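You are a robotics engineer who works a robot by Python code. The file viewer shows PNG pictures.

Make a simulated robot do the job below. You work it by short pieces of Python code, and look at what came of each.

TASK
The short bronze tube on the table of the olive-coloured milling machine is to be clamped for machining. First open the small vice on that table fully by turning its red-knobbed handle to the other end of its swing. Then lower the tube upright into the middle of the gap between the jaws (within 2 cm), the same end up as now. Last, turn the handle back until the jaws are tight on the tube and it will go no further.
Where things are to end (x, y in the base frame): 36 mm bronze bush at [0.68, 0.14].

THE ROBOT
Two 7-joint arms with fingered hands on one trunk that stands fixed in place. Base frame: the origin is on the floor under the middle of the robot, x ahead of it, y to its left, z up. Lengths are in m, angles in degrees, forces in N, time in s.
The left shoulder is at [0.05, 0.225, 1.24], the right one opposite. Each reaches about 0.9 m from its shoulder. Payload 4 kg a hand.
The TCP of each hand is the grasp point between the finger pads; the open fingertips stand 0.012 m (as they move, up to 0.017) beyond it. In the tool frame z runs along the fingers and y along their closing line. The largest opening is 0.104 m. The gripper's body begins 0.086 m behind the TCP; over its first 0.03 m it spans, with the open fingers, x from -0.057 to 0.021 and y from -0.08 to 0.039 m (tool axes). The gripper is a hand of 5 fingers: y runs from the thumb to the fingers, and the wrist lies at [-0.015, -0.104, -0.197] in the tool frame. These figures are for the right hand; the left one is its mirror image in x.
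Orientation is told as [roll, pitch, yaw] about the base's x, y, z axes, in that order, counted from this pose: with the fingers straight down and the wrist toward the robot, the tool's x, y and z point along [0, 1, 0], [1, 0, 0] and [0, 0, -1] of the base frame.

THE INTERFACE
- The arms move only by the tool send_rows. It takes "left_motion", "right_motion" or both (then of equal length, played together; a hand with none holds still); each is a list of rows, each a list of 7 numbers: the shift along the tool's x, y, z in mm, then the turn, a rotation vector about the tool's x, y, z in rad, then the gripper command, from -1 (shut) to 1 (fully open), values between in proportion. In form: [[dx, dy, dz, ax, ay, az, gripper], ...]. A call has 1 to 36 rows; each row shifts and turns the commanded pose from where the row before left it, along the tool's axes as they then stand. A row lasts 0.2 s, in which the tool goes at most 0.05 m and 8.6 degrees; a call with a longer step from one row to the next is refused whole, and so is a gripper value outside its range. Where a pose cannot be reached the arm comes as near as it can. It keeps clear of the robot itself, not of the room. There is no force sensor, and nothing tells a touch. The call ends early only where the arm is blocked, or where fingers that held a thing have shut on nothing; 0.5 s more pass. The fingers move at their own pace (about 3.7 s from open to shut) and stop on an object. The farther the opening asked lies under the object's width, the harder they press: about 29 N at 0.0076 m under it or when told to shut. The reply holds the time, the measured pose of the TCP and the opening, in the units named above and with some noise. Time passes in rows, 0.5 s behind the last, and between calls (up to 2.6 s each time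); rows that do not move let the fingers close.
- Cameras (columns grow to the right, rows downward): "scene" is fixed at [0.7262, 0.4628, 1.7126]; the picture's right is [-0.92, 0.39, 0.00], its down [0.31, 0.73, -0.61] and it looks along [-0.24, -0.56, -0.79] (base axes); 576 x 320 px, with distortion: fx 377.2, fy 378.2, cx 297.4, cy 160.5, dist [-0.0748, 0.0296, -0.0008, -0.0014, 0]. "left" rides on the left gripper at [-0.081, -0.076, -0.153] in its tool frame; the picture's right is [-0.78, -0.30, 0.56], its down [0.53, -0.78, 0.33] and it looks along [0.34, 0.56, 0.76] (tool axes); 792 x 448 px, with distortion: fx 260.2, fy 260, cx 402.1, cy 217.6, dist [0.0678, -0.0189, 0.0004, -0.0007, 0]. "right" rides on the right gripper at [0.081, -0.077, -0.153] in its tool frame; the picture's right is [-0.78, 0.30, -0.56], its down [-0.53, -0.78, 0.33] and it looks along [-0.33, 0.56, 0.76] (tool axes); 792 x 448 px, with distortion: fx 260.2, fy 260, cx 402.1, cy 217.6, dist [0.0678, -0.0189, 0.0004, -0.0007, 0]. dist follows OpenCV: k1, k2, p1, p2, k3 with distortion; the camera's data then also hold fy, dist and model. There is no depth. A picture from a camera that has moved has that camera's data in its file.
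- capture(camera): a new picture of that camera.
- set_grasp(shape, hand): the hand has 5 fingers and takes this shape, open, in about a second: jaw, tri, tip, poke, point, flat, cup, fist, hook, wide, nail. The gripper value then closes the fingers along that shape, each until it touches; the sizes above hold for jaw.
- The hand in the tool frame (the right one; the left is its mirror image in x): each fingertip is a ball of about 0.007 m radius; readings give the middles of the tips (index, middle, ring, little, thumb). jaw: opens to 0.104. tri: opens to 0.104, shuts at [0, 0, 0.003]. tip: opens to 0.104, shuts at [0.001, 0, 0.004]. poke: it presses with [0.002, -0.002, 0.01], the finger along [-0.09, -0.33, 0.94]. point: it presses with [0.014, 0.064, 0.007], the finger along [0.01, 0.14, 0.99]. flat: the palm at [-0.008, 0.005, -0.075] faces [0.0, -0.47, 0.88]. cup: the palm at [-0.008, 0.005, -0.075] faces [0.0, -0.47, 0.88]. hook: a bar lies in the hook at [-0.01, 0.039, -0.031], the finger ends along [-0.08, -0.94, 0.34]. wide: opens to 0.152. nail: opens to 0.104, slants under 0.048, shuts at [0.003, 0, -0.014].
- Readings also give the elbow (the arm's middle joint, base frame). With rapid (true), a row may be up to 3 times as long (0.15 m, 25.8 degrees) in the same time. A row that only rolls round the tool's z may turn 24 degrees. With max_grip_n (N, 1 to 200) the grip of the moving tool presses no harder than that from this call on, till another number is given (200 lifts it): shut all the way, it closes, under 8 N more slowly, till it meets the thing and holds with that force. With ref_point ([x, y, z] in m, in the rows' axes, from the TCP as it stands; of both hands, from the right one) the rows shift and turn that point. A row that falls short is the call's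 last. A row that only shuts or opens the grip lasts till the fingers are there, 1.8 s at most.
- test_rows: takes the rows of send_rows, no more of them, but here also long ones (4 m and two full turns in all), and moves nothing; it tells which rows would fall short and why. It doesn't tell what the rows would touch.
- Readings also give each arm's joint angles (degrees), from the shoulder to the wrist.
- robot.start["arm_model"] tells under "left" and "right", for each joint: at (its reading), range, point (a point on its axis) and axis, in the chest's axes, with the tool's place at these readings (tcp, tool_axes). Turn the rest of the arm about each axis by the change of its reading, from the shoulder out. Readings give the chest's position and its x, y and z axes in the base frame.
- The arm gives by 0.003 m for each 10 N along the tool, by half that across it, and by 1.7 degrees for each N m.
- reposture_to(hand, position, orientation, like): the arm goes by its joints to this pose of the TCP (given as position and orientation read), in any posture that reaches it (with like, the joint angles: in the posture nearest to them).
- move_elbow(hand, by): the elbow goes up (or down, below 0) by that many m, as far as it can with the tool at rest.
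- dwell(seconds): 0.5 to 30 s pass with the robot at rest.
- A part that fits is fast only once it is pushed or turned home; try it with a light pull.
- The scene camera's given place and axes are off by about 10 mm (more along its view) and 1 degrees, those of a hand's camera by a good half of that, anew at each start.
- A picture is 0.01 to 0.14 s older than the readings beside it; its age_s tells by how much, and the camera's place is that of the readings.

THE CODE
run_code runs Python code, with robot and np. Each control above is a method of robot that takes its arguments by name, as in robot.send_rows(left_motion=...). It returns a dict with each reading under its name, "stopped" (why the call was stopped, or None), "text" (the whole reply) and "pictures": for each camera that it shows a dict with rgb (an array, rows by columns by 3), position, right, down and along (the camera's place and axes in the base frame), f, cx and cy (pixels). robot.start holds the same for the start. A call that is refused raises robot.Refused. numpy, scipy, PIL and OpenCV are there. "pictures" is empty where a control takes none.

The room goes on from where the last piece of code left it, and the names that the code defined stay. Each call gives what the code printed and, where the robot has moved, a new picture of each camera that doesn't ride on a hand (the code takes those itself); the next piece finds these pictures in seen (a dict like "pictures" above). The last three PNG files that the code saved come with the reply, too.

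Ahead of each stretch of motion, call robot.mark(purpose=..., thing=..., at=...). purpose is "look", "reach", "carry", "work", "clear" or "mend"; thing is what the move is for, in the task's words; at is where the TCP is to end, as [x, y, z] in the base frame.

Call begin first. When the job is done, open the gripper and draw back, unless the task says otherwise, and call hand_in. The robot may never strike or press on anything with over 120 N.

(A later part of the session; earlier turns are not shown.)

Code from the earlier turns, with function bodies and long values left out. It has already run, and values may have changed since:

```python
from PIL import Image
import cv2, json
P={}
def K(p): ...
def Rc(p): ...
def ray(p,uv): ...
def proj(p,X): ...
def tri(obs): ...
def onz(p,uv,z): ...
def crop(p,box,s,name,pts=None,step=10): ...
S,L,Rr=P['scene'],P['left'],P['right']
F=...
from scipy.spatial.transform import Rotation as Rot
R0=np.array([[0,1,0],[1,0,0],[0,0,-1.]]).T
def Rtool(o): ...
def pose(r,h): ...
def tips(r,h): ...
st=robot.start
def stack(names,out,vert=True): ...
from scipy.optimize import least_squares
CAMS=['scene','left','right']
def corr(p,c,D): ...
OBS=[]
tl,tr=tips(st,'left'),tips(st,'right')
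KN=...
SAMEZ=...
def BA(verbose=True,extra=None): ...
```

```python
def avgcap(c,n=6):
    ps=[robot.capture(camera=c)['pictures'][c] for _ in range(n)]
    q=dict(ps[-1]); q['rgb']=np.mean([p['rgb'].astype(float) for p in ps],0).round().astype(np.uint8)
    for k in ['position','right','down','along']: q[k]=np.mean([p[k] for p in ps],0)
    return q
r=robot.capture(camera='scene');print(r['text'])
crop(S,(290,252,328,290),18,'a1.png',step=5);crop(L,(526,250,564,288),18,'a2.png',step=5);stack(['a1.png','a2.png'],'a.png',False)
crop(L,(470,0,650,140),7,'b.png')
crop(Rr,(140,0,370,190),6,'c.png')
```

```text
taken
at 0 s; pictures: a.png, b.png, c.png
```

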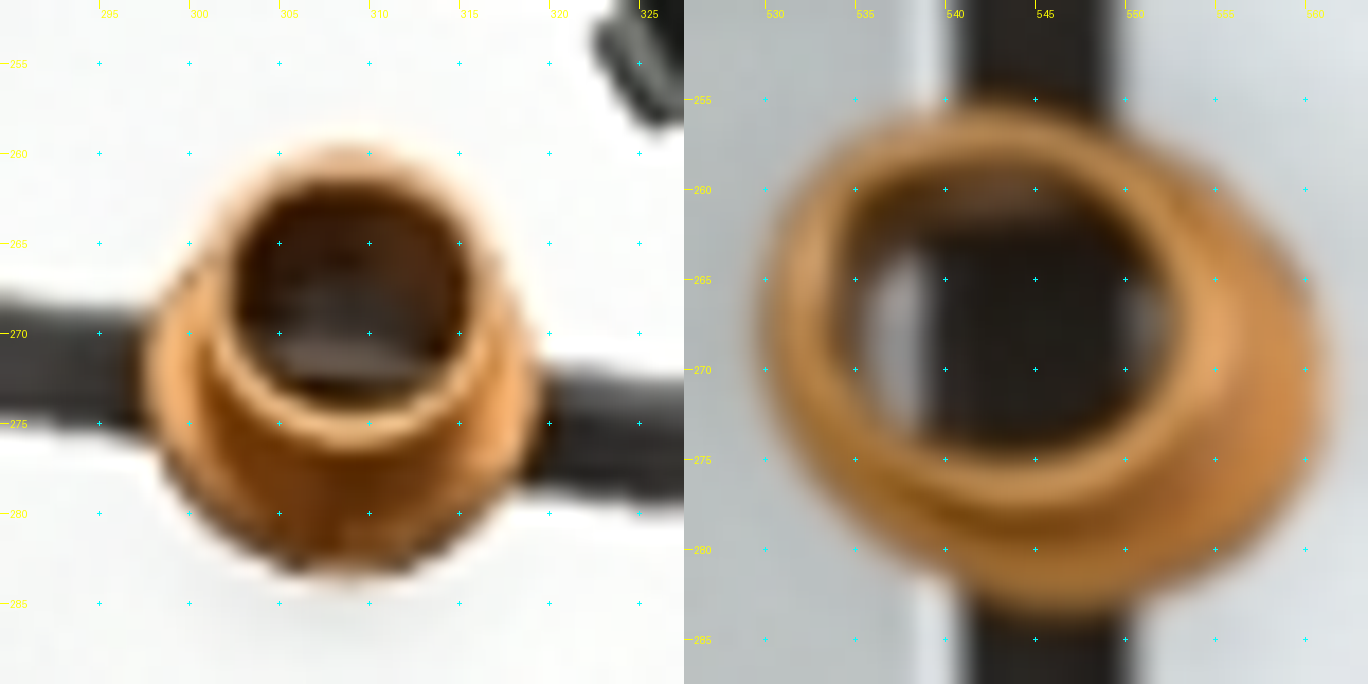

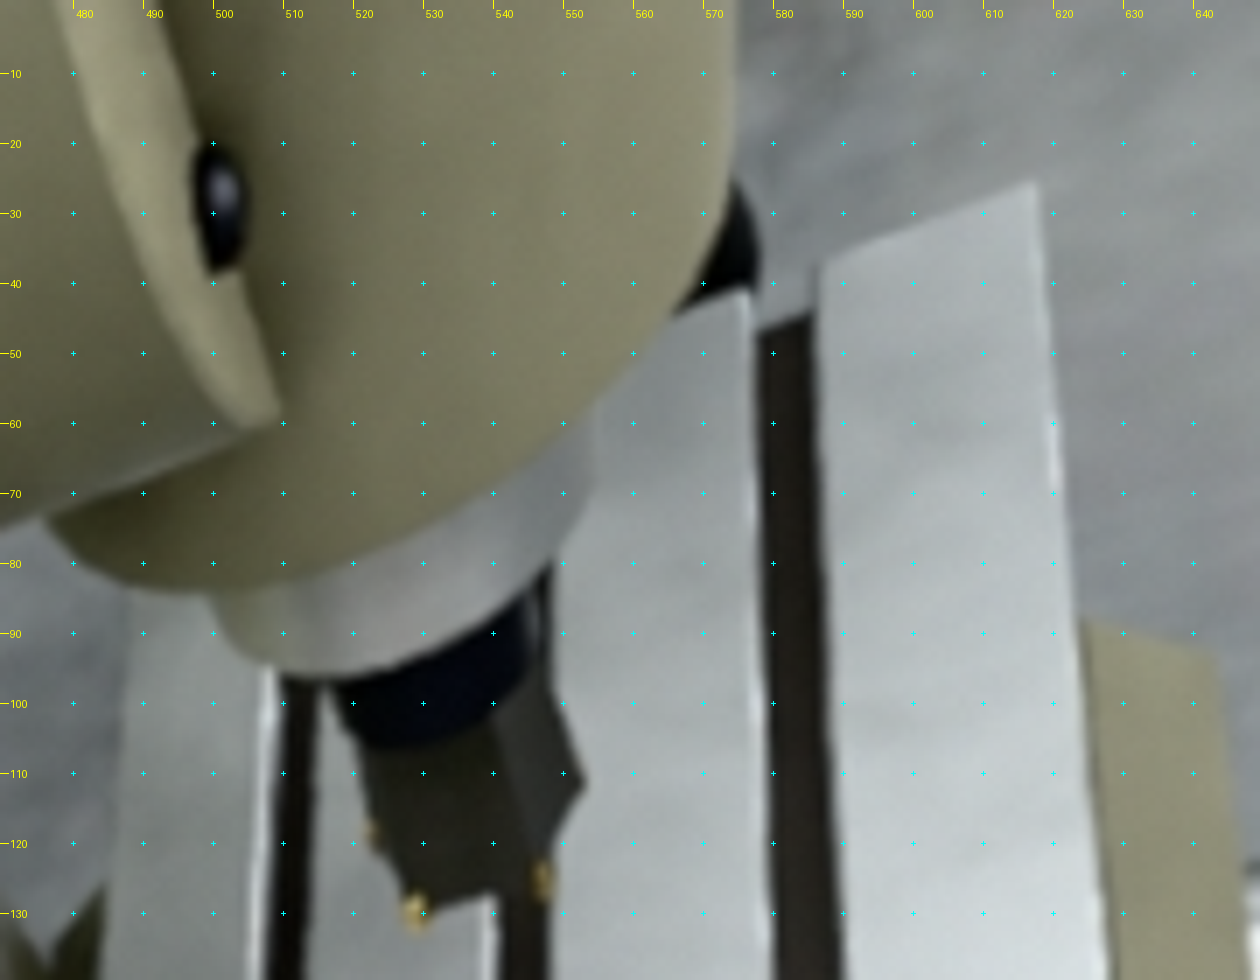

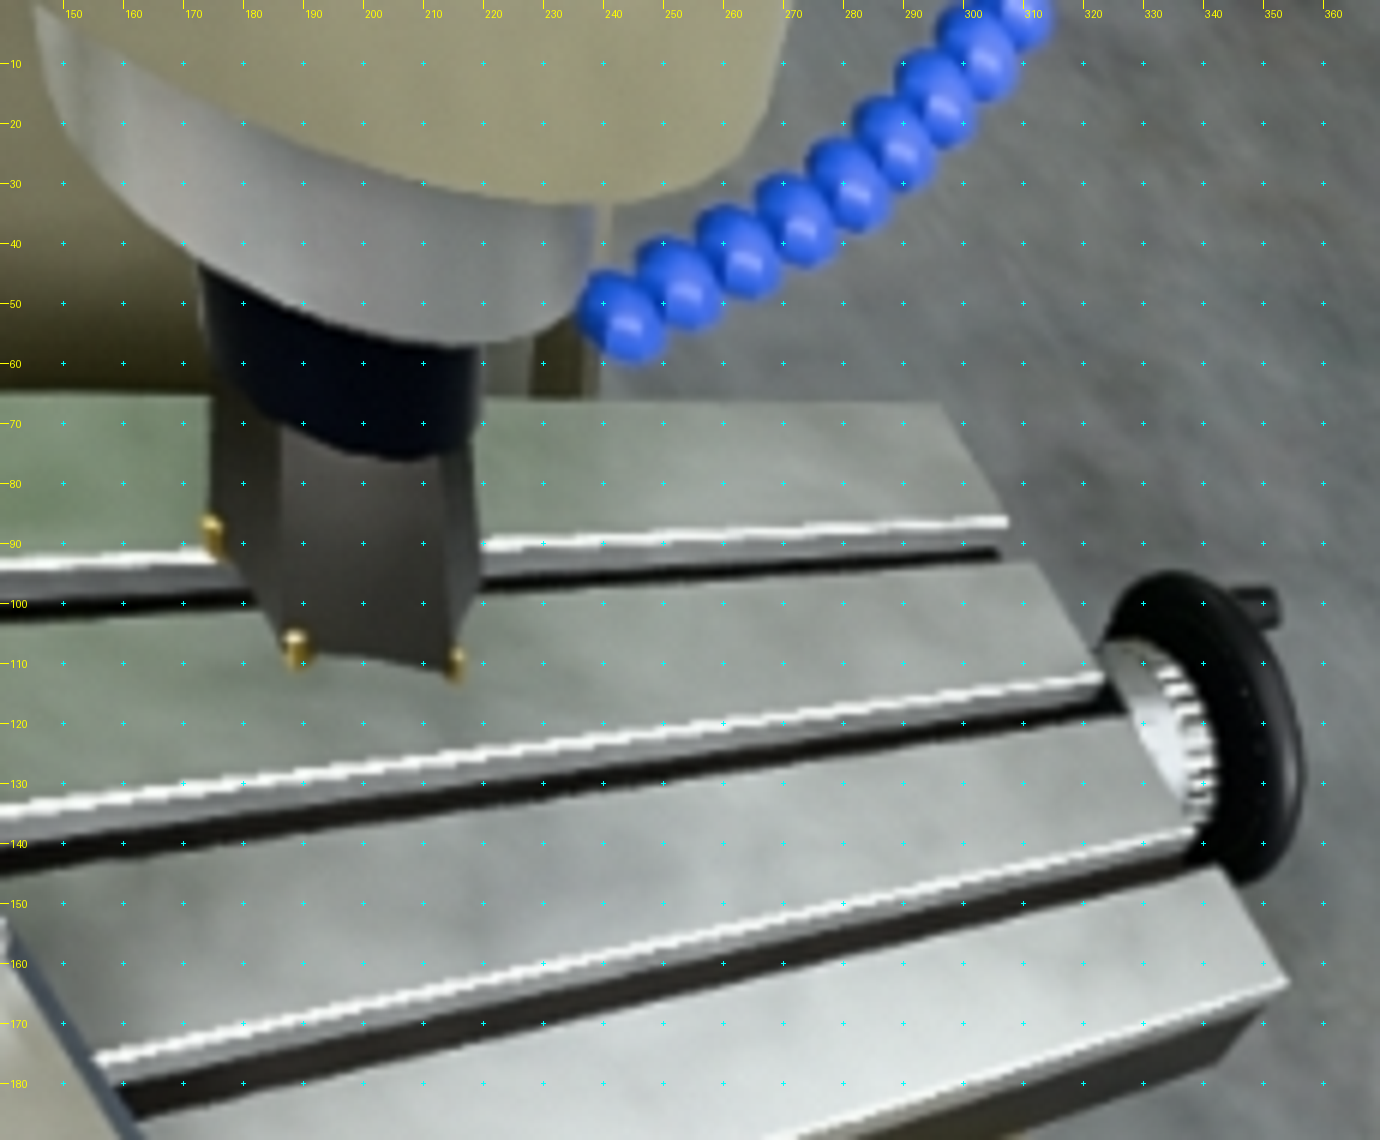

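```python
OBS+=[('tc1','left',L,(617.5,25.3),1),('tc1','right',Rr,(354.2,163),1),('tc2','left',L,(586.5,36.8),1),('tc2','right',Rr,(342.7,143.5),1),('tc3','left',L,(576.8,40.5),1),('tc3','right',Rr,(339,137.3),1)]
SAMEZ.append(['tc1','tc2','tc3'])
D,X=BA()
Sc,Lc,Rcc=corr(S,'scene',D),corr(L,'left',D),corr(Rr,'right',D)
for a in [(522.5,118.5),(529,130),(547,125.5)]:
    for b in [(174.5,88.5),(188.5,107.5),(215.5,110)]:
        print(a,b,tri([(Lc,a),(Rcc,b)]))
# circles
def fitcirc(obs,x0):
    def res(x):
        return [np.linalg.norm(onz(p,uv,x[2])[:2]-x[:2])-x[3] for p,uvs in obs for uv in uvs]
    s=least_squares(res,x0);return s.x,np.round(s.fun*1000,1)
print('top outer',fitcirc([(Sc,[(309,259.3),(309,276.5),(300.7,268),(317.4,268)]),(Lc,[(543,255.3),(543.5,277.6),(529.7,266.5),(556.3,267.5)])],[.58,.2,.97,.018]))
print('top inner',fitcirc([(Sc,[(309,261.3),(309,274.4),(302.2,268),(315.8,268)]),(Lc,[(543,258),(543.5,275.2),(533.3,266.5),(553.3,267.5)])],[.58,.2,.97,.018]))
print('flange',fitcirc([(Sc,[(297.3,272.5),(319.8,273),(308.5,283.6)]),(Lc,[(561.2,271),(546.5,283.5),(558,279),(556,261)])],[.58,.2,.97,.018]))
zt=X['tc1'][2]
for uv in [(290,267.0),(290,274.3),(340,274.2),(340,281.3)]: print('slot S',onz(Sc,uv,zt)@[.5,.866,0])
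for uv in [(540.5,245),(549.3,245),(541.2,290),(550.7,290)]: print('slot L',onz(Lc,uv,zt)@[.5,.866,0])
```

```text
cost 12.417966508515562 155
scene [ 2.5165  1.4702 -7.6759] [ 0.2731  0.2303 -0.4933]
left [ -4.9301  -1.0363 -13.5135] [-0.2554  0.3554  0.3006]
right [ 3.3853 -0.6598 -1.1525] [0.4367 0.3012 0.758 ]
black [ 0.5417 -0.0845  0.8212] +- [2.1 2.1 5.8] [[0.1, -0.2], [-0.0, 0.2], [0.1, -0.1]]
blk_far [0.6691 0.0766 1.0001] +- [1.7 1.2 3.2] [[-0.1, 0.2], [-0.3, -0.2], [-0.1, 0.4]]
blk_near [0.635  0.0956 1.    ] +- [1.6 1.2 3.2] [[-0.0, 0.2], [0.1, -0.6], [-0.2, 0.1]]
fj_backfar [0.7557 0.1667 1.0038] +- [2.2 1.4 3.2] [[-0.7, -0.4], [0.8, 0.4], [-0.2, -0.6]]
fj_backnear [0.6713 0.2171 1.004 ] +- [2.1 1.7 3.2] [[-0.5, -0.4], [-0.2, 0.5]]
fj_frontfar [0.7397 0.1407 1.004 ] +- [2.1 1.3 3.2] [[0.0, 0.5], [0.3, -0.4], [-0.1, 0.1]]
fj_frontnear [0.655  0.1892 1.0041] +- [2.  1.6 3.2] [[-0.2, 0.3], [0.2, 0.1]]
holeFar [0.7319 0.1643 1.0043] +- [1.9 1.2 3.2] [[0.1, 0.2], [-0.0, 0.2], [0.1, 0.1]]
holeNear [0.68   0.1941 1.0041] +- [1.8 1.2 3.2] [[-0.1, 0.1], [0.1, 0.1]]
hub [0.6332 0.0543 1.0097] +- [1.4 1.  2.9] [[0.2, -0.2], [-0.1, 0.2], [0.1, -0.1]]
mj_far [0.7166 0.1049 1.0039] +- [1.9 1.3 3.2] [[-0.6, -0.2], [0.6, -0.1], [-0.3, -0.4]]
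mj_near [0.6335 0.1521 1.0039] +- [2.  1.6 3.2] [[0.9, -0.7], [-0.5, -0.6]]
plate_far [0.6764 0.0361 0.9896] +- [1.8 1.3 3.3] [[0.6, 0.2], [-0.1, -0.1], [0.2, 0.0]]
plate_near [0.5964 0.0819 0.9896] +- [1.6 1.2 3.3] [[-0.3, 0.0], [0.2, -0.0], [-0.1, -0.1]]
red [ 0.6441 -0.0654  1.0218] +- [1.4 1.2 2.8] [[0.0, 0.2], [0.0, -0.1], [-0.1, 0.1]]
tc1 [ 0.9364 -0.1366  0.9518] +- [4.8 2.7 5.6] [[0.1, -0.1], [-0.2, -0.2]]
tc2 [ 0.9606 -0.0955  0.9519] +- [5.  2.5 5.6] [[-0.2, -0.0], [0.0, 0.3]]
tc3 [ 0.9685 -0.0818  0.9518] +- [5.1 2.4 5.6] [[-0.1, -0.1], [-0.1, 0.2]]
tubetop [0.5837 0.2039 0.9767] +- [1.7 1.3 4. ] [[-0.1, -0.0], [-0.0, 0.1]]
[('left', [-0.1, -0.0]), ('left', [0.1, -0.9]), ('left', [-1.1, 0.7]), ('left', [-0.1, -0.5]), ('right', [0.1, -0.2]), ('right', [0.2, -0.1]), ('right', [0.3, 0.9]), ('right', [-0.2, 0.1]), ('scene', [-0.4, -0.4]), ('scene', [0.2, 0.3]), ('scene', [-0.0, -0.5]), ('scene', [0.8, 0.5])]
(522.5, 118.5) (174.5, 88.5) (array([0.7928, 0.1001, 1.0439]), [array([4.5, 4.8]), array([ 3.7, -8.3])])
(522.5, 118.5) (188.5, 107.5) (array([0.8057, 0.0928, 1.0164]), [array([7.5, 7.1]), array([  4.9, -12.7])])
(522.5, 118.5) (215.5, 110) (array([0.8447, 0.0853, 0.9778]), [array([4.1, 4.3]), array([ 3.1, -6.8])])
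(529, 130) (174.5, 88.5) (array([0.7878, 0.1017, 1.0312]), [array([0. , 0.1]), array([ 0.1, -0.1])])
(529, 130) (188.5, 107.5) (array([0.8027, 0.0948, 0.9994]), [array([2.5, 2.7]), array([ 2.2, -4.3])])
(529, 130) (215.5, 110) (array([0.8397, 0.0869, 0.962 ]), [array([-0.4, -0.5]), array([-0.4,  0.7])])
(547, 125.5) (174.5, 88.5) (array([0.7637, 0.0846, 1.0579]), [array([-2.2, -2.9]), array([-2.8,  4.1])])
(547, 125.5) (188.5, 107.5) (array([0.7767, 0.0774, 1.029 ]), [array([-0., -0.]), array([-0.,  0.])])
(547, 125.5) (215.5, 110) (array([0.8069, 0.0686, 0.9996]), [array([-2.6, -3.5]), array([-3.1,  4.5])])
top outer (array([0.5838, 0.2043, 0.9783, 0.018 ]), array([ 0.2,  0.6, -1.2, -0.6,  0.3, -0.4,  0.4,  0.7]))
top inner (array([0.5835, 0.2039, 0.9768, 0.014 ]), array([-0. ,  0.2, -0.3,  0.2,  0.2, -0.3, -0.1,  0.1]))
flange (array([0.5839, 0.2051, 0.9526, 0.0234]), array([ 0.3,  0.2, -0.1,  0.3, -0.3,  0.1, -0.5]))
slot S 0.46184168650186597
slot S 0.4777420817762096
slot S 0.4638937855807225
slot S 0.47920896873117397
slot L 0.4749213646827696
slot L 0.46173296640215894
slot L 0.47482499863512817
slot L 0.4613150532839188
at 0 s; pictures: none, as the robot has not moved
```

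```python
from scipy.spatial.transform import Slerp
from scipy.interpolate import CubicSpline
CMD={}
for h in ['left','right']:
    p,R=pose(st,h); m=st['arm_model'][h]
    CMD[h]=[(p+np.array(m['tcp'])+[0,0,1.24])/2,R,1.0]
def Ry(yaw): return Rtool([0,0,yaw])
def G(gap): return float(np.clip(2*gap/0.104-1,-1,1))
def mkrows(h,poses,start=None):
    p,R,_=start or CMD[h]; rows=[]
    for q,Q,g in poses:
        rows.append([*map(float,R.T@(q-p)*1000),*map(float,Rot.from_matrix(R.T@Q).as_rotvec()),float(g)]); p,R=q,Q
    return rows
HUB=X['hub'][:2].copy(); KZ=X['red'][2]; RAD=np.linalg.norm(X['red'][:2]-HUB); A0=np.degrees(np.arctan2(*(X['red'][:2]-HUB)[::-1]))
print(HUB,RAD,A0)
def knob(a): return np.array([*(HUB+RAD*np.array([np.cos(np.radians(a)),np.sin(np.radians(a))])),KZ])
for off in [0,15]:
    ps=[(knob(A0)+[0,0,.06],Ry(A0+90+off),.2)]+[(knob(a),Ry(a+90+off),.2) for a in np.arange(A0,A0-121,-10)]
    print(off,robot.test_rows(right_motion=mkrows('right',ps))['text'])
T=np.array([.5838,.2042,.972])
ps=[(T+[0,0,.06],Ry(-30),.2),(T,Ry(-30),.2),(T+[0,0,.08],Ry(-30),.2),(np.array([.68,.14,1.05]),Ry(-30),.2),(np.array([.68,.14,1.01]),Ry(-30),.2)]
print(robot.test_rows(left_motion=mkrows('left',ps)))
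# head model
def circ(c,r,z,n=60): 
    t=np.linspace(0,2*np.pi,n);return np.c_[c[0]+r*np.cos(t),c[1]+r*np.sin(t),np.full(n,z)]
print('head bottom',fitcirc([(Lc,[(476,74),(485,82),(500,84),(520,79),(540,68),(555,55),(570,37)]),(Rcc,[(150,3),(170,15),(200,27),(230,33.3),(250,32),(263,24)])],[.8,.08,1.15,.07]))
print('head top',fitcirc([(Sc,[(56,113),(62,135),(100,146),(150,135),(174,105),(170,75),(140,63),(73,83)])],[.8,.08,1.35,.07]))
for z in [1.3,1.35,1.4]: print(z,onz(Sc,(115,105),z),onz(Sc,(174,100),z))
print('knob dia',12.5/377*np.dot(X['red']-Sc['position'],Sc['along']))
```

```text
[0.6332 0.0543] 0.12013347136645099 -84.81231959417617
0 right hand would fall short: row 14 (row 14: the arm would meet the robot's body; short by 0.01 m and 5.0 degrees; no clear posture reaches the last pose from here; it does with the tool turned by [14.0, -6.0, 0.0] degrees about the base axes)
right fingertips at the last pose, as now bent (base frame): [[0.505, 0.05, 1.019], [0.489, 0.057, 1.018], [0.474, 0.064, 1.022], [0.461, 0.072, 1.041], [0.549, 0.159, 1.02]]
15 every row is in reach
right fingertips at the last pose, as now bent (base frame): [[0.52, 0.048, 1.019], [0.504, 0.05, 1.018], [0.487, 0.052, 1.022], [0.472, 0.057, 1.041], [0.535, 0.164, 1.02]]
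{'stopped': None, 'text': 'every row is in reach\nleft fingertips at the last pose, as now bent (base frame): [[0.728, 0.105, 1.007], [0.737, 0.119, 1.006], [0.747, 0.134, 1.01], [0.752, 0.148, 1.029], [0.63, 0.169, 1.008]]', 'every row is in reach': '', 'left fingertips at the last pose, as now bent (base frame)': [[0.728, 0.105, 1.007], [0.737, 0.119, 1.006], [0.747, 0.134, 1.01], [0.752, 0.148, 1.029], [0.63, 0.169, 1.008]], 'pictures': {}}
head bottom (array([0.8004, 0.0809, 1.1841, 0.0578]), array([ 0.1,  0.2,  0.2, -0.2, -0.7, -1.2,  0.8,  0.3,  0.8,  0.2,  0.1, -0. , -0.4]))
head top (array([0.7262, 0.4692, 1.7178, 0.    ]), array([-0., -0., -0.,  0., -0., -0., -0., -0.]))
1.3 [ 0.8257 -0.0447  1.3   ] [ 0.7348 -0.0194  1.3   ]
1.35 [0.8138 0.0168 1.35  ] [0.7338 0.0391 1.35  ]
1.4 [0.8019 0.0783 1.4   ] [0.7328 0.0975 1.4   ]
knob dia 0.02887432454319901
at 0 s; pictures: scene
```

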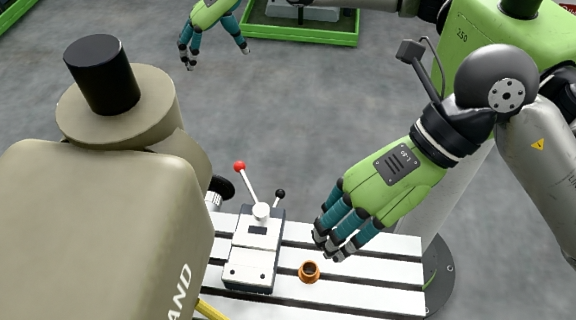

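```python
def ease(n): 
    t=np.arange(1,n+1)/n; return 0.5*t+0.5*(3*t*t-2*t**3) if n<4 else 0.25*t+0.75*(3*t*t-2*t**3)
def bez(ctrl,s):
    from math import comb
    ctrl=np.array(ctrl,float);n=len(ctrl)-1;t=np.linspace(0,1,400)
    B=sum(comb(n,i)*((1-t)**(n-i)*t**i)[:,None]*ctrl[i] for i in range(n+1))
    l=np.r_[0,np.cumsum(np.linalg.norm(np.diff(B,axis=0),axis=1))]
    if l[-1]<1e-9: return np.repeat(ctrl[:1],len(s),0)
    return np.array([np.interp(s*l[-1],l,B[:,k]) for k in range(3)]).T
def path(h,ctrl,R1,g1,n,start=None):
    p,R,g=start or CMD[h]; s=ease(n); Ps=bez([p]+list(ctrl),s)
    sl=Slerp([0,1],Rot.from_matrix([R,R1]))
    return [(Ps[i],sl(min(s[i],1)).as_matrix(),g+(g1-g)*(i+1)/n) for i in range(n)]
def show(r):
    print('t',r['clock'],'stopped',r['stopped'])
    for h in ['left','right']:
        p,R=pose(r,h)
        print(h,p,r[h+'_orientation'],'gap',r[h+'_finger_gap'],'err tool mm',np.round(CMD[h][1].T@(p-CMD[h][0])*1000,1),'deg',np.round(np.degrees(Rot.from_matrix(CMD[h][1].T@R).as_rotvec()),1))
def go(**kw):
    global last
    r=robot.send_rows(**{h+'_motion':mkrows(h,kw[h]) for h in ['left','right'] if h in kw},**{k:v for k,v in kw.items() if k not in('left','right')})
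    for h in ['left','right']:
        if h in kw: CMD[h]=list(kw[h][-1])
    last=r; show(r)
    if r['stopped']: print(r['text'])
    return r
OFF=5
Rk=Ry(A0+90+OFF)
pk=knob(A0)-Rk@np.array([-0.002,0,-0.001])
pre=pk+[0,0,.05]
robot.mark(purpose='reach',thing='red-knobbed handle of the vice',at=pk.tolist())
r=go(right=path('right',[pre+[0,0,.07],pre],Rk,G(.058),9))
R1=robot.capture(camera='right')['pictures']['right'];L1=robot.capture(camera='left')['pictures']['left'];S1=robot.capture(camera='scene')['pictures']['scene']; r1=r
print(r['text'])
crop(R1,(0,0,792,448),2,'a.png',proj(corr(R1,'right',D),list(X.values())+list(tips(r,'right'))),step=50)
crop(S1,(190,60,350,240),6,'b.png',proj(corr(S1,'scene',D),list(X.values())+list(tips(r,'right'))))
```

```text
t 2.2 stopped None
left [0.5561 0.2791 1.2923] [0.0, 0.1, 1.7] gap 0.1036 err tool mm [ 0.5 -0.3  0.1] deg [0. 0. 0.]
right [ 0.6425 -0.0623  1.0717] [0.1, 0.2, 9.9] gap 0.0582 err tool mm [ 1.3 -1.  -0.9] deg [0.2 0.1 0.3]
clock: 2.2
left_position: [0.5561, 0.2791, 1.2923]
left_orientation: [0.0, 0.1, 1.7]
left_finger_gap: 0.1036
left_shape: jaw
left_fingertips: [[-0.0062, 0.0583, 0.0031], [0.0104, 0.0595, 0.0035], [0.0283, 0.0594, -0.0004], [0.0425, 0.057, -0.0188], [-0.0001, -0.0593, 0.0015]]
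left_joint angles: [96.9, 50.1, -55.2, 97.7, 71.7, -103.3, 41.1]
left_elbow: [0.2834, 0.4838, 1.2809]
right_position: [0.6425, -0.0623, 1.0717]
right_orientation: [0.1, 0.2, 9.9]
right_finger_gap: 0.0582
right_shape: jaw
right_fingertips: [[0.0065, 0.0368, 0.0042], [-0.0109, 0.0357, 0.0045], [-0.0272, 0.037, 0.0003], [-0.0421, 0.0379, -0.0126], [0.0003, -0.0375, 0.0033]]
right_joint angles: [71.7, 23.1, -58.9, 89.6, 45.0, -86.6, 43.7]
right_elbow: [0.3683, -0.3482, 1.1459]
right joints allow a turn about the tool's z of: [120.0, -120.0]
chest position: [-0.0003, -0.0006, 1.2406]
chest axes: [[1.0, 0.0, 0.0], [0.0, 1.0, 0.0], [0.0, 0.0, 1.0]]
at 2 s; pictures: scene, a.png, b.png
```

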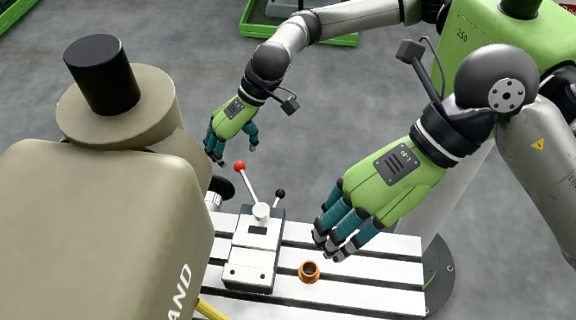

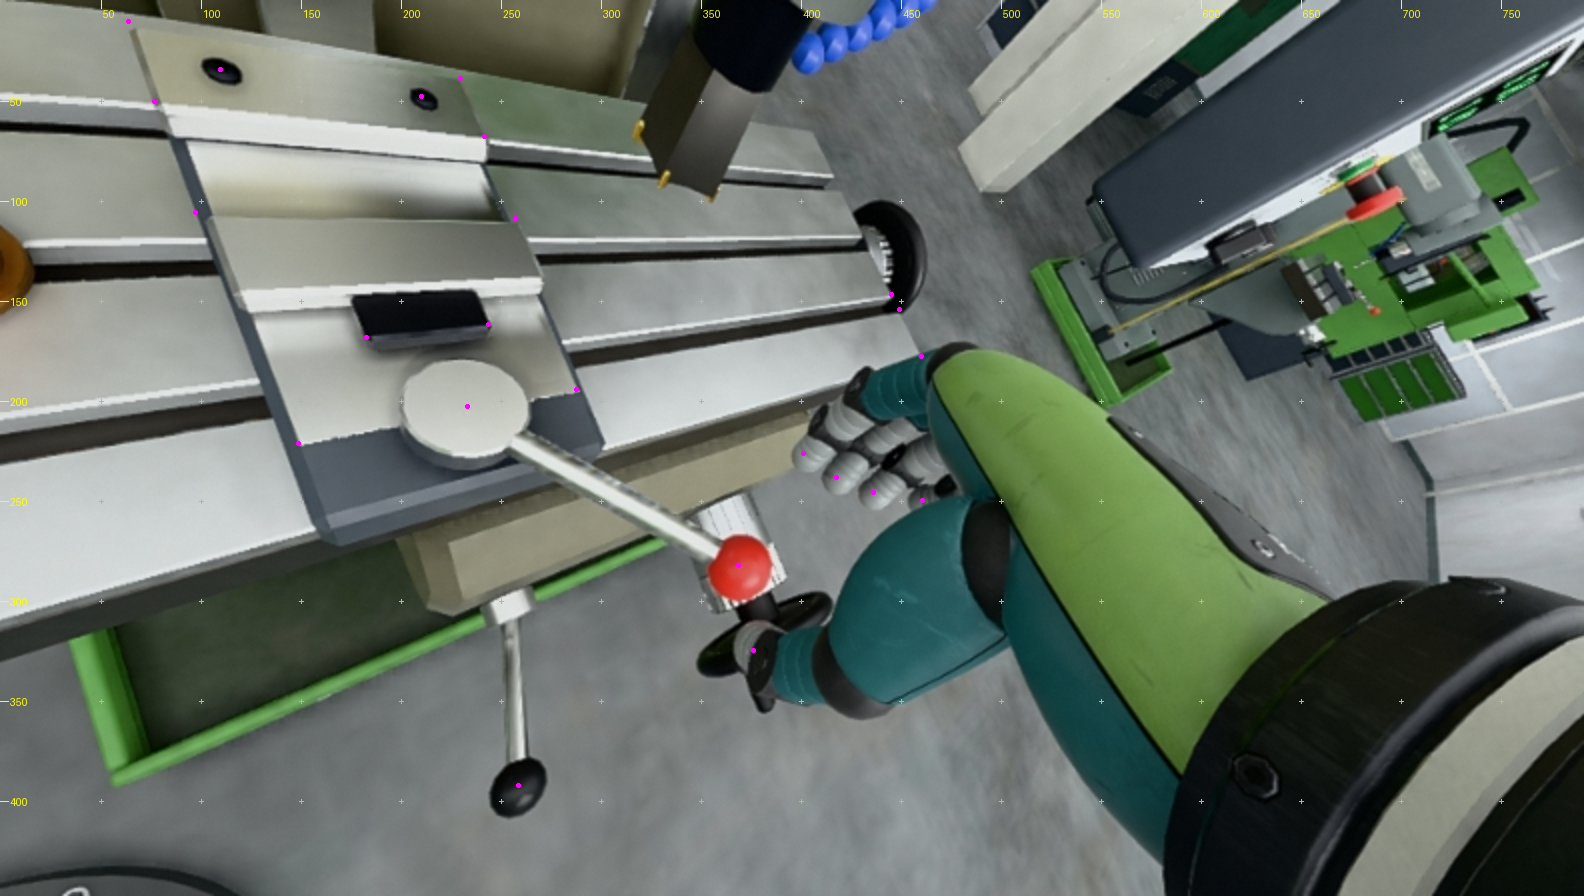

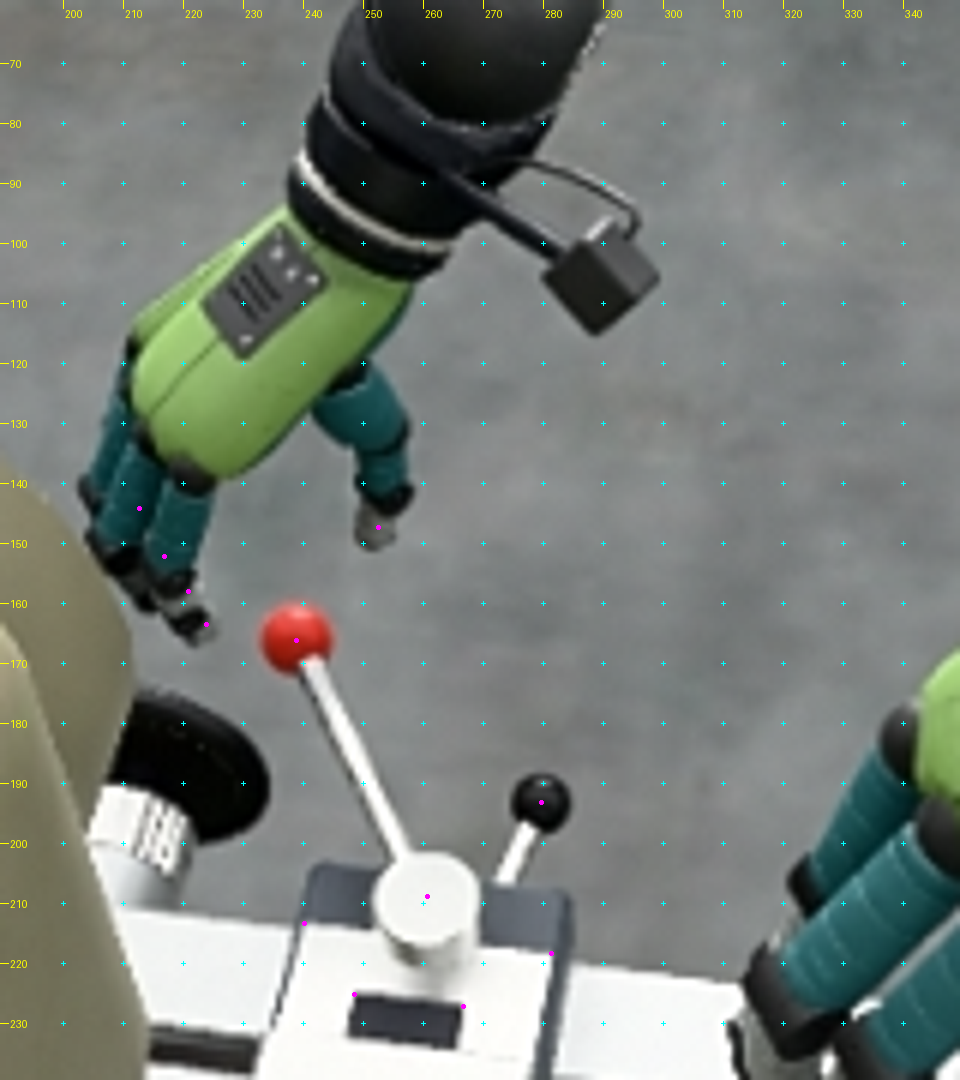

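```python
OBS+=[('red','right',R1,(369.2,283.5),.5),('hub','right',R1,(232.8,203.6),.7),('black','right',R1,(258.8,393.3),.5),('holeFar','right',R1,(211.5,48.8),.7),('holeNear','right',R1,(110.6,35.1),.7),('plate_near','right',R1,(148.5,221.5),1),('plate_far','right',R1,(288,194.5),1)]
D,X=BA(False)
for k in ['red','hub','holeFar','holeNear','plate_near','tubetop','tc1']: print(k,X[k])
HUB=X['hub'][:2].copy(); KZ=X['red'][2]; RAD=np.linalg.norm(X['red'][:2]-HUB); A0=np.degrees(np.arctan2(*(X['red'][:2]-HUB)[::-1]));print(RAD,A0)
KOFF=np.array([-0.002,0,0.0])
def hp(a,g): 
    R=Ry(a+90+OFF); return (knob(a)-R@KOFF,R,g)
pk,Rk,_=hp(A0,0)
ps=path('right',[pk],Rk,G(.046),4)
ps+=[(pk,Rk,G(.018))]
r=go(right=ps)
print(r['right_fingertips'])
def caps():
    return {c:robot.capture(camera=c)['pictures'][c] for c in CAMS}
C2=caps();r2=r
crop(C2['right'],(0,0,792,448),2,'a.png',proj(corr(C2['right'],'right',D),list(X.values())+list(tips(r,'right'))),step=50)
crop(C2['scene'],(190,100,350,280),6,'b.png',proj(corr(S1,'scene',D),list(tips(r,'right'))))
```

```text
red [ 0.6433 -0.066   1.0222]
hub [0.6324 0.0537 1.0097]
holeFar [0.7312 0.1634 1.004 ]
holeNear [0.6794 0.1932 1.0036]
plate_near [0.5957 0.0813 0.9899]
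tubetop [0.583  0.2031 0.9768]
tc1 [ 0.9344 -0.1369  0.9529]
0.1201658562394993 -84.8033101470455
t 4.7 stopped None
left [0.5558 0.2792 1.2924] [0.0, 0.1, 1.7] gap 0.1036 err tool mm [ 0.6 -0.6 -0. ] deg [0. 0. 0.]
right [ 0.6412 -0.0635  1.021 ] [0.1, 0.3, 9.9] gap 0.0223 err tool mm [ 0.9 -1.6  1.2] deg [0.3 0.1 0.3]
[[0.0062, 0.0177, 0.0033], [-0.0123, 0.0179, 0.0032], [-0.028, 0.0152, -0.0006], [-0.0428, 0.017, -0.0123], [0.0001, -0.0165, 0.0027]]
at 5 s; pictures: scene, a.png, b.png
```

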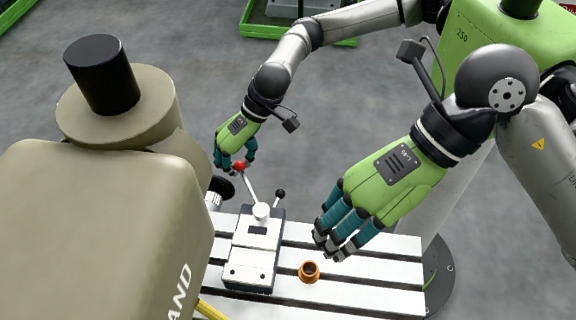

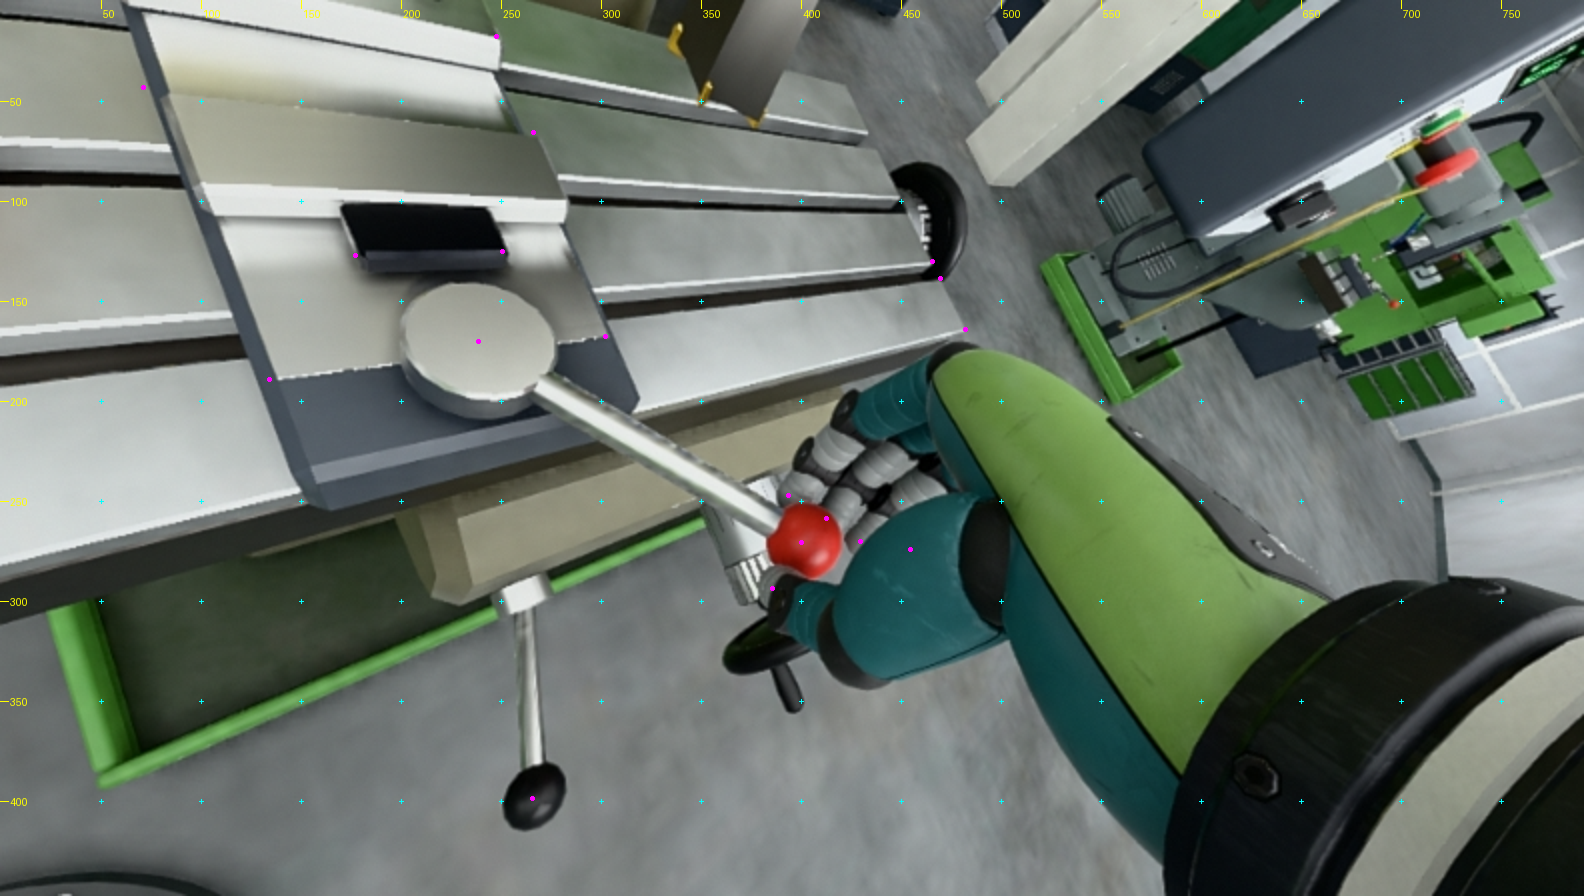

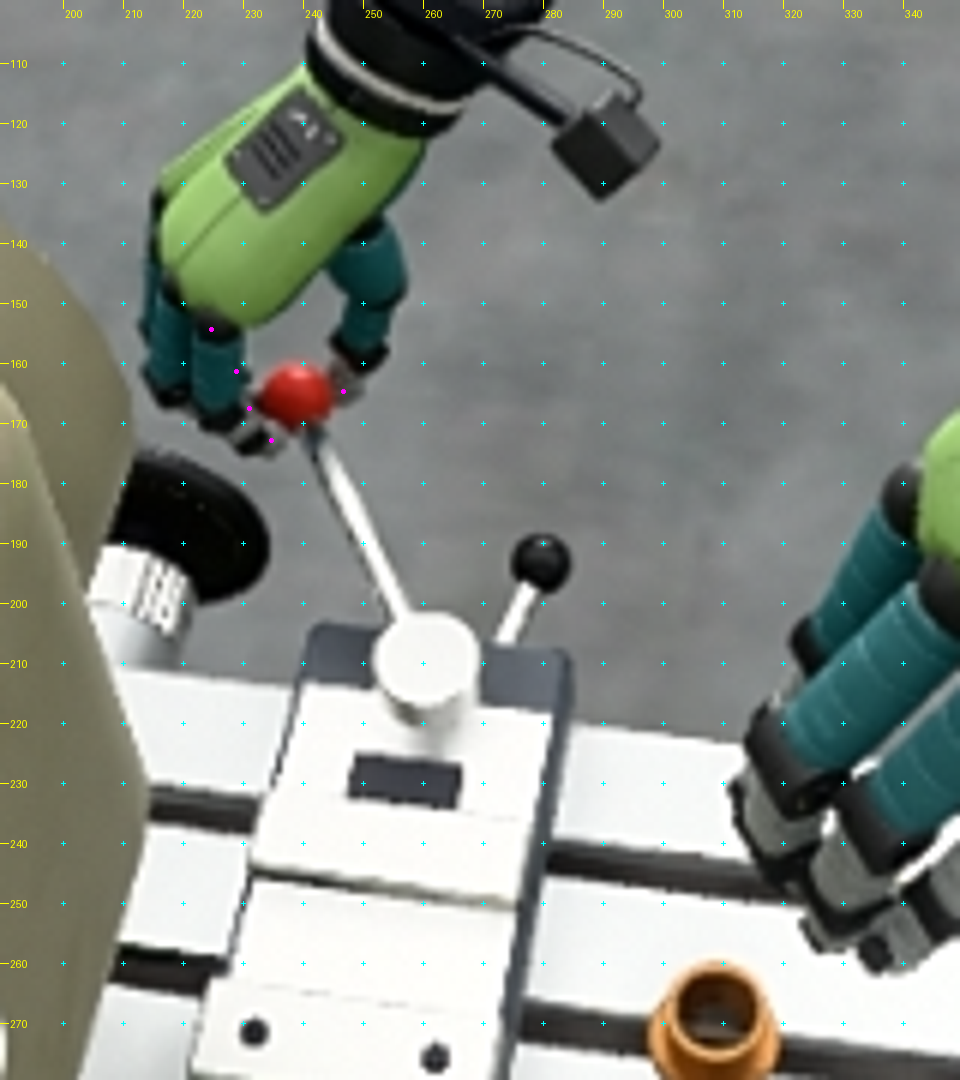

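```python
def redblob(p,near,rad=40):
    a=p['rgb'].astype(int); m=((a[...,0]>1.7*a[...,1])&(a[...,0]>1.7*a[...,2])&(a[...,0]>70)&(abs(a[...,1]-a[...,2])<25)).astype(np.uint8)
    yy,xx=np.mgrid[:m.shape[0],:m.shape[1]]; m[(xx-near[0])**2+(yy-near[1])**2>rad**2]=0
    m=cv2.morphologyEx(m,cv2.MORPH_OPEN,np.ones((2,2),np.uint8),anchor=(0,0)) if False else m
    pts=np.c_[xx[m>0],yy[m>0]].astype(np.float32)
    if len(pts)<8: return None
    M=cv2.moments(cv2.convexHull(pts)); return np.array([M['m10']/M['m00'],M['m01']/M['m00']]),M['m00']
def kang(a,C=None):
    C=C or caps(); out={}
    for c in CAMS:
        p=corr(C[c],c,D); b=redblob(p,proj(p,knob(a))[0])
        if b is None: continue
        Y=onz(p,b[0],KZ); d=Y[:2]-HUB; out[c]=(np.degrees(np.arctan2(d[1],d[0]))-a+180)%360-180+a
        print('  knob',c,np.round(b[0],1),int(b[1]),'ang %.1f rad %.4f'%(out[c],np.linalg.norm(d)))
    return out,C
GK=G(.014)
def arc(a0,a1,n,g=None,lin=False):
    s=np.arange(1,n+1)/n if lin else ease(n)
    return [hp(a0+(a1-a0)*t,GK if g is None else g) for t in s]
kang(A0,C2)
robot.mark(purpose='work',thing='red-knobbed handle of the vice (open it)',at=hp(A0-70,0)[0].tolist())
r=go(right=arc(A0,A0-5,2,lin=True)); a=A0-5
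o,C=kang(a)
if abs(o['right']-a)<2.2:
    r=go(right=arc(a,A0-55,10)); a=A0-55
    o,C=kang(a)
print(a,r['right_fingertips'])
crop(C['right'],(0,0,792,448),2,'a.png',step=50)
crop(C['left'],(490,90,790,400),4,'b.png')
```

```text
knob scene [239.1 165.6] 89 ang -85.2 rad 0.1215
  knob left [730.4 117.2] 628 ang -84.8 rad 0.1213
  knob right [402.3 269.8] 1037 ang -84.1 rad 0.1215
t 5.7 stopped None
left [0.5565 0.2792 1.2921] [0.0, 0.2, 1.7] gap 0.1036 err tool mm [0.6 0.1 0.2] deg [0.1 0.  0. ]
right [ 0.6339 -0.0636  1.021 ] [0.0, -0.3, 5.1] gap 0.021 err tool mm [0.8 1.3 1.2] deg [-0.3 -0.   0.1]
  knob scene [241.7 165. ] 83 ang -88.1 rad 0.1203
  knob left [735.  119.8] 635 ang -87.2 rad 0.1211
  knob right [403.3 266.8] 1054 ang -87.0 rad 0.1218
-89.8033101470455 [[0.0073, 0.0192, 0.004], [-0.0109, 0.0199, 0.0033], [-0.028, 0.0152, -0.0006], [-0.0428, 0.017, -0.0123], [-0.0007, -0.0147, 0.0017]]
at 6 s; pictures: scene, a.png, b.png
```

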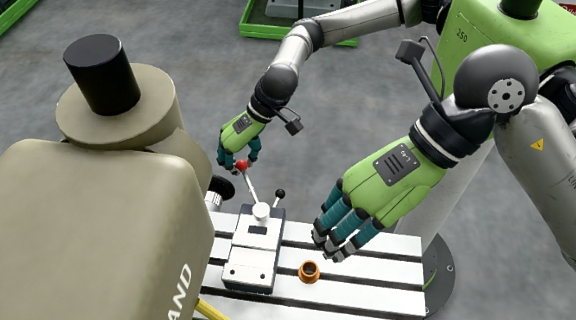

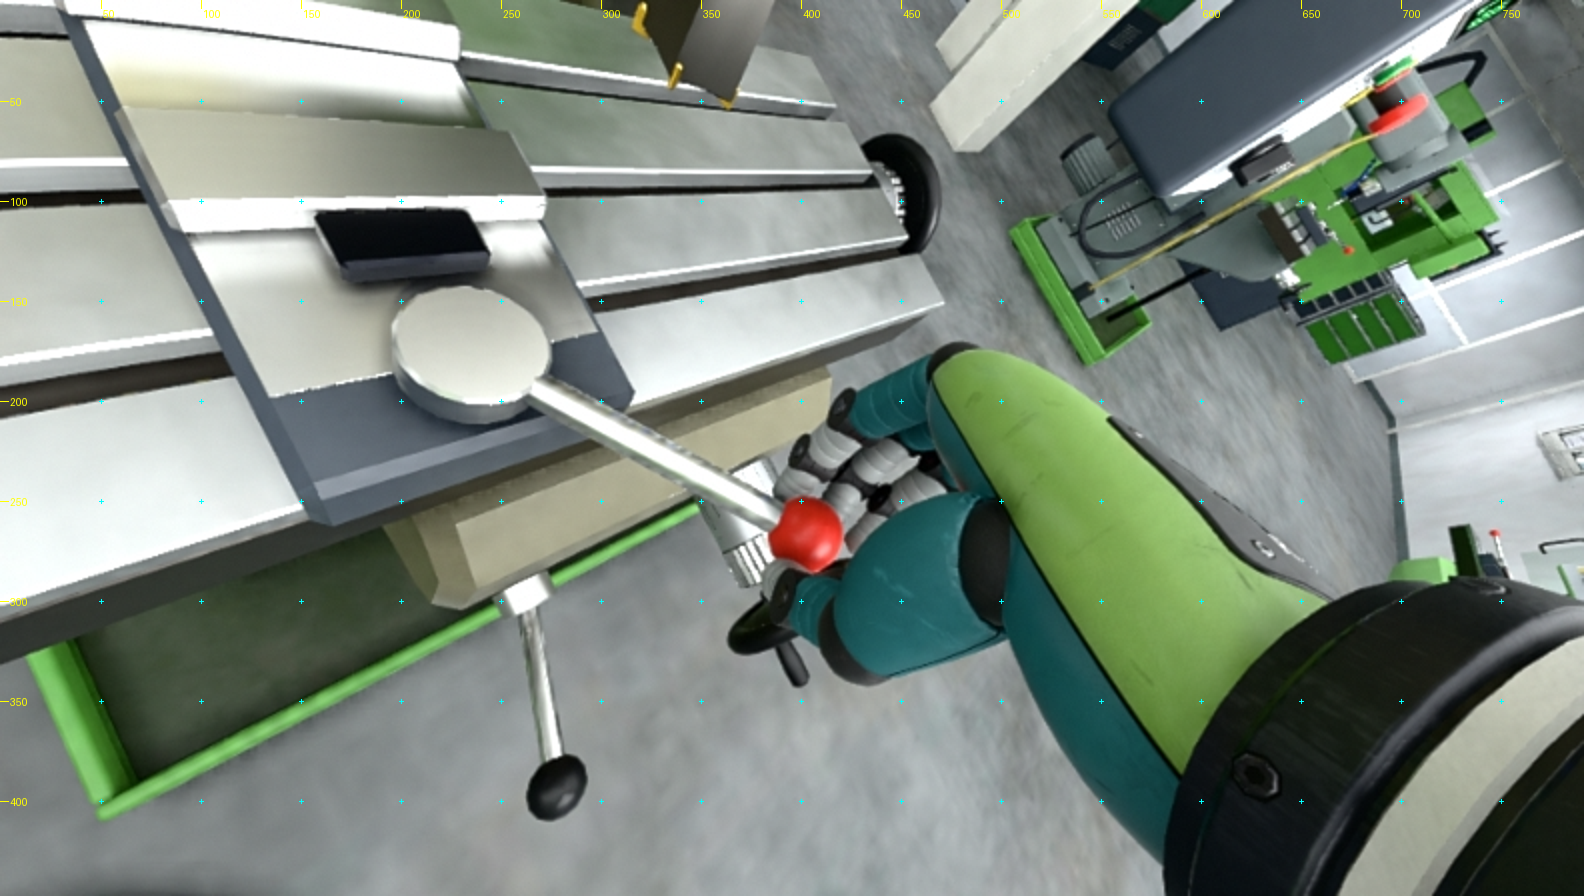

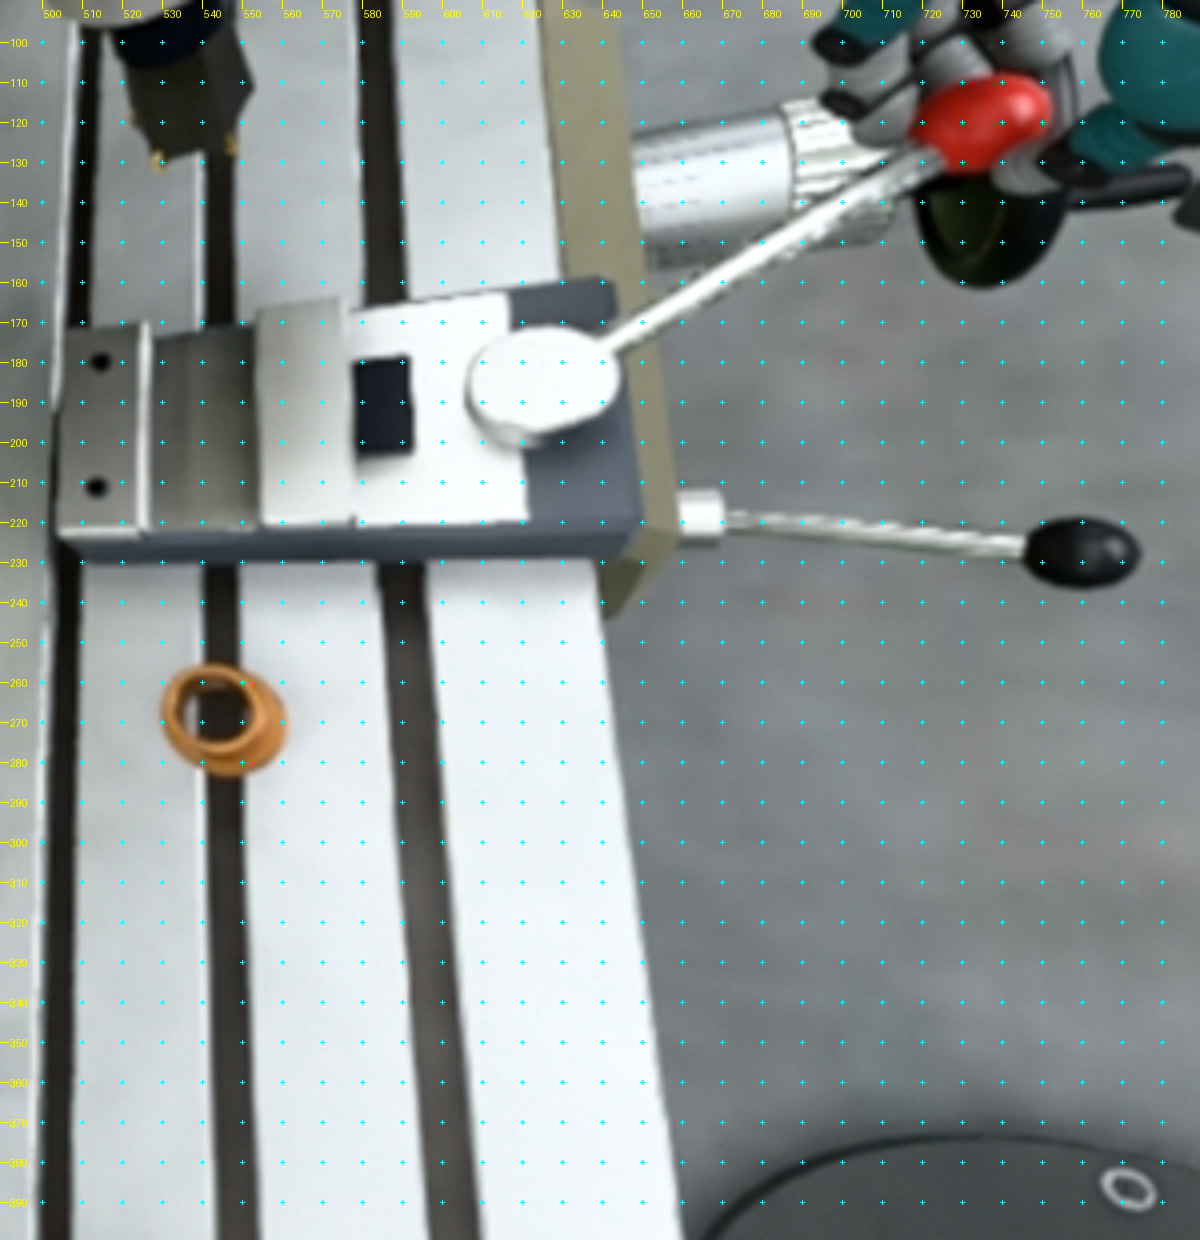

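```python
r=go(right=arc(a,A0-62,12)); a=A0-62
o,C=kang(a)
print(a,r['right_fingertips'],r['right_joint angles'],r['right_elbow'])
crop(C['right'],(0,0,792,448),2,'a.png',step=50)
crop(C['left'],(490,90,790,400),4,'b.png')
```

```text
t 8.4 stopped None
left [0.5564 0.2791 1.2922] [0.1, 0.1, 1.7] gap 0.1036 err tool mm [0.5 0.  0.1] deg [ 0.   0.1 -0. ]
right [ 0.5333 -0.0123  1.0215] [0.2, -0.2, -51.7] gap 0.0213 err tool mm [-1.   1.   0.7] deg [-0.2  0.2 -0.1]
  knob scene [290.4 167.6] 84 ang -143.9 rad 0.1205
  knob right [403.1 267.2] 1030 ang -144.3 rad 0.1193
-146.8033101470455 [[0.0064, 0.0193, 0.004], [-0.0113, 0.0192, 0.003], [-0.028, 0.0152, -0.0006], [-0.0428, 0.017, -0.0123], [-0.0001, -0.0154, 0.0017]] [86.7, 9.6, -89.7, 92.9, 58.3, -115.1, 128.6] [0.398, -0.2647, 1.222]
at 8 s; pictures: scene, a.png, b.png
```

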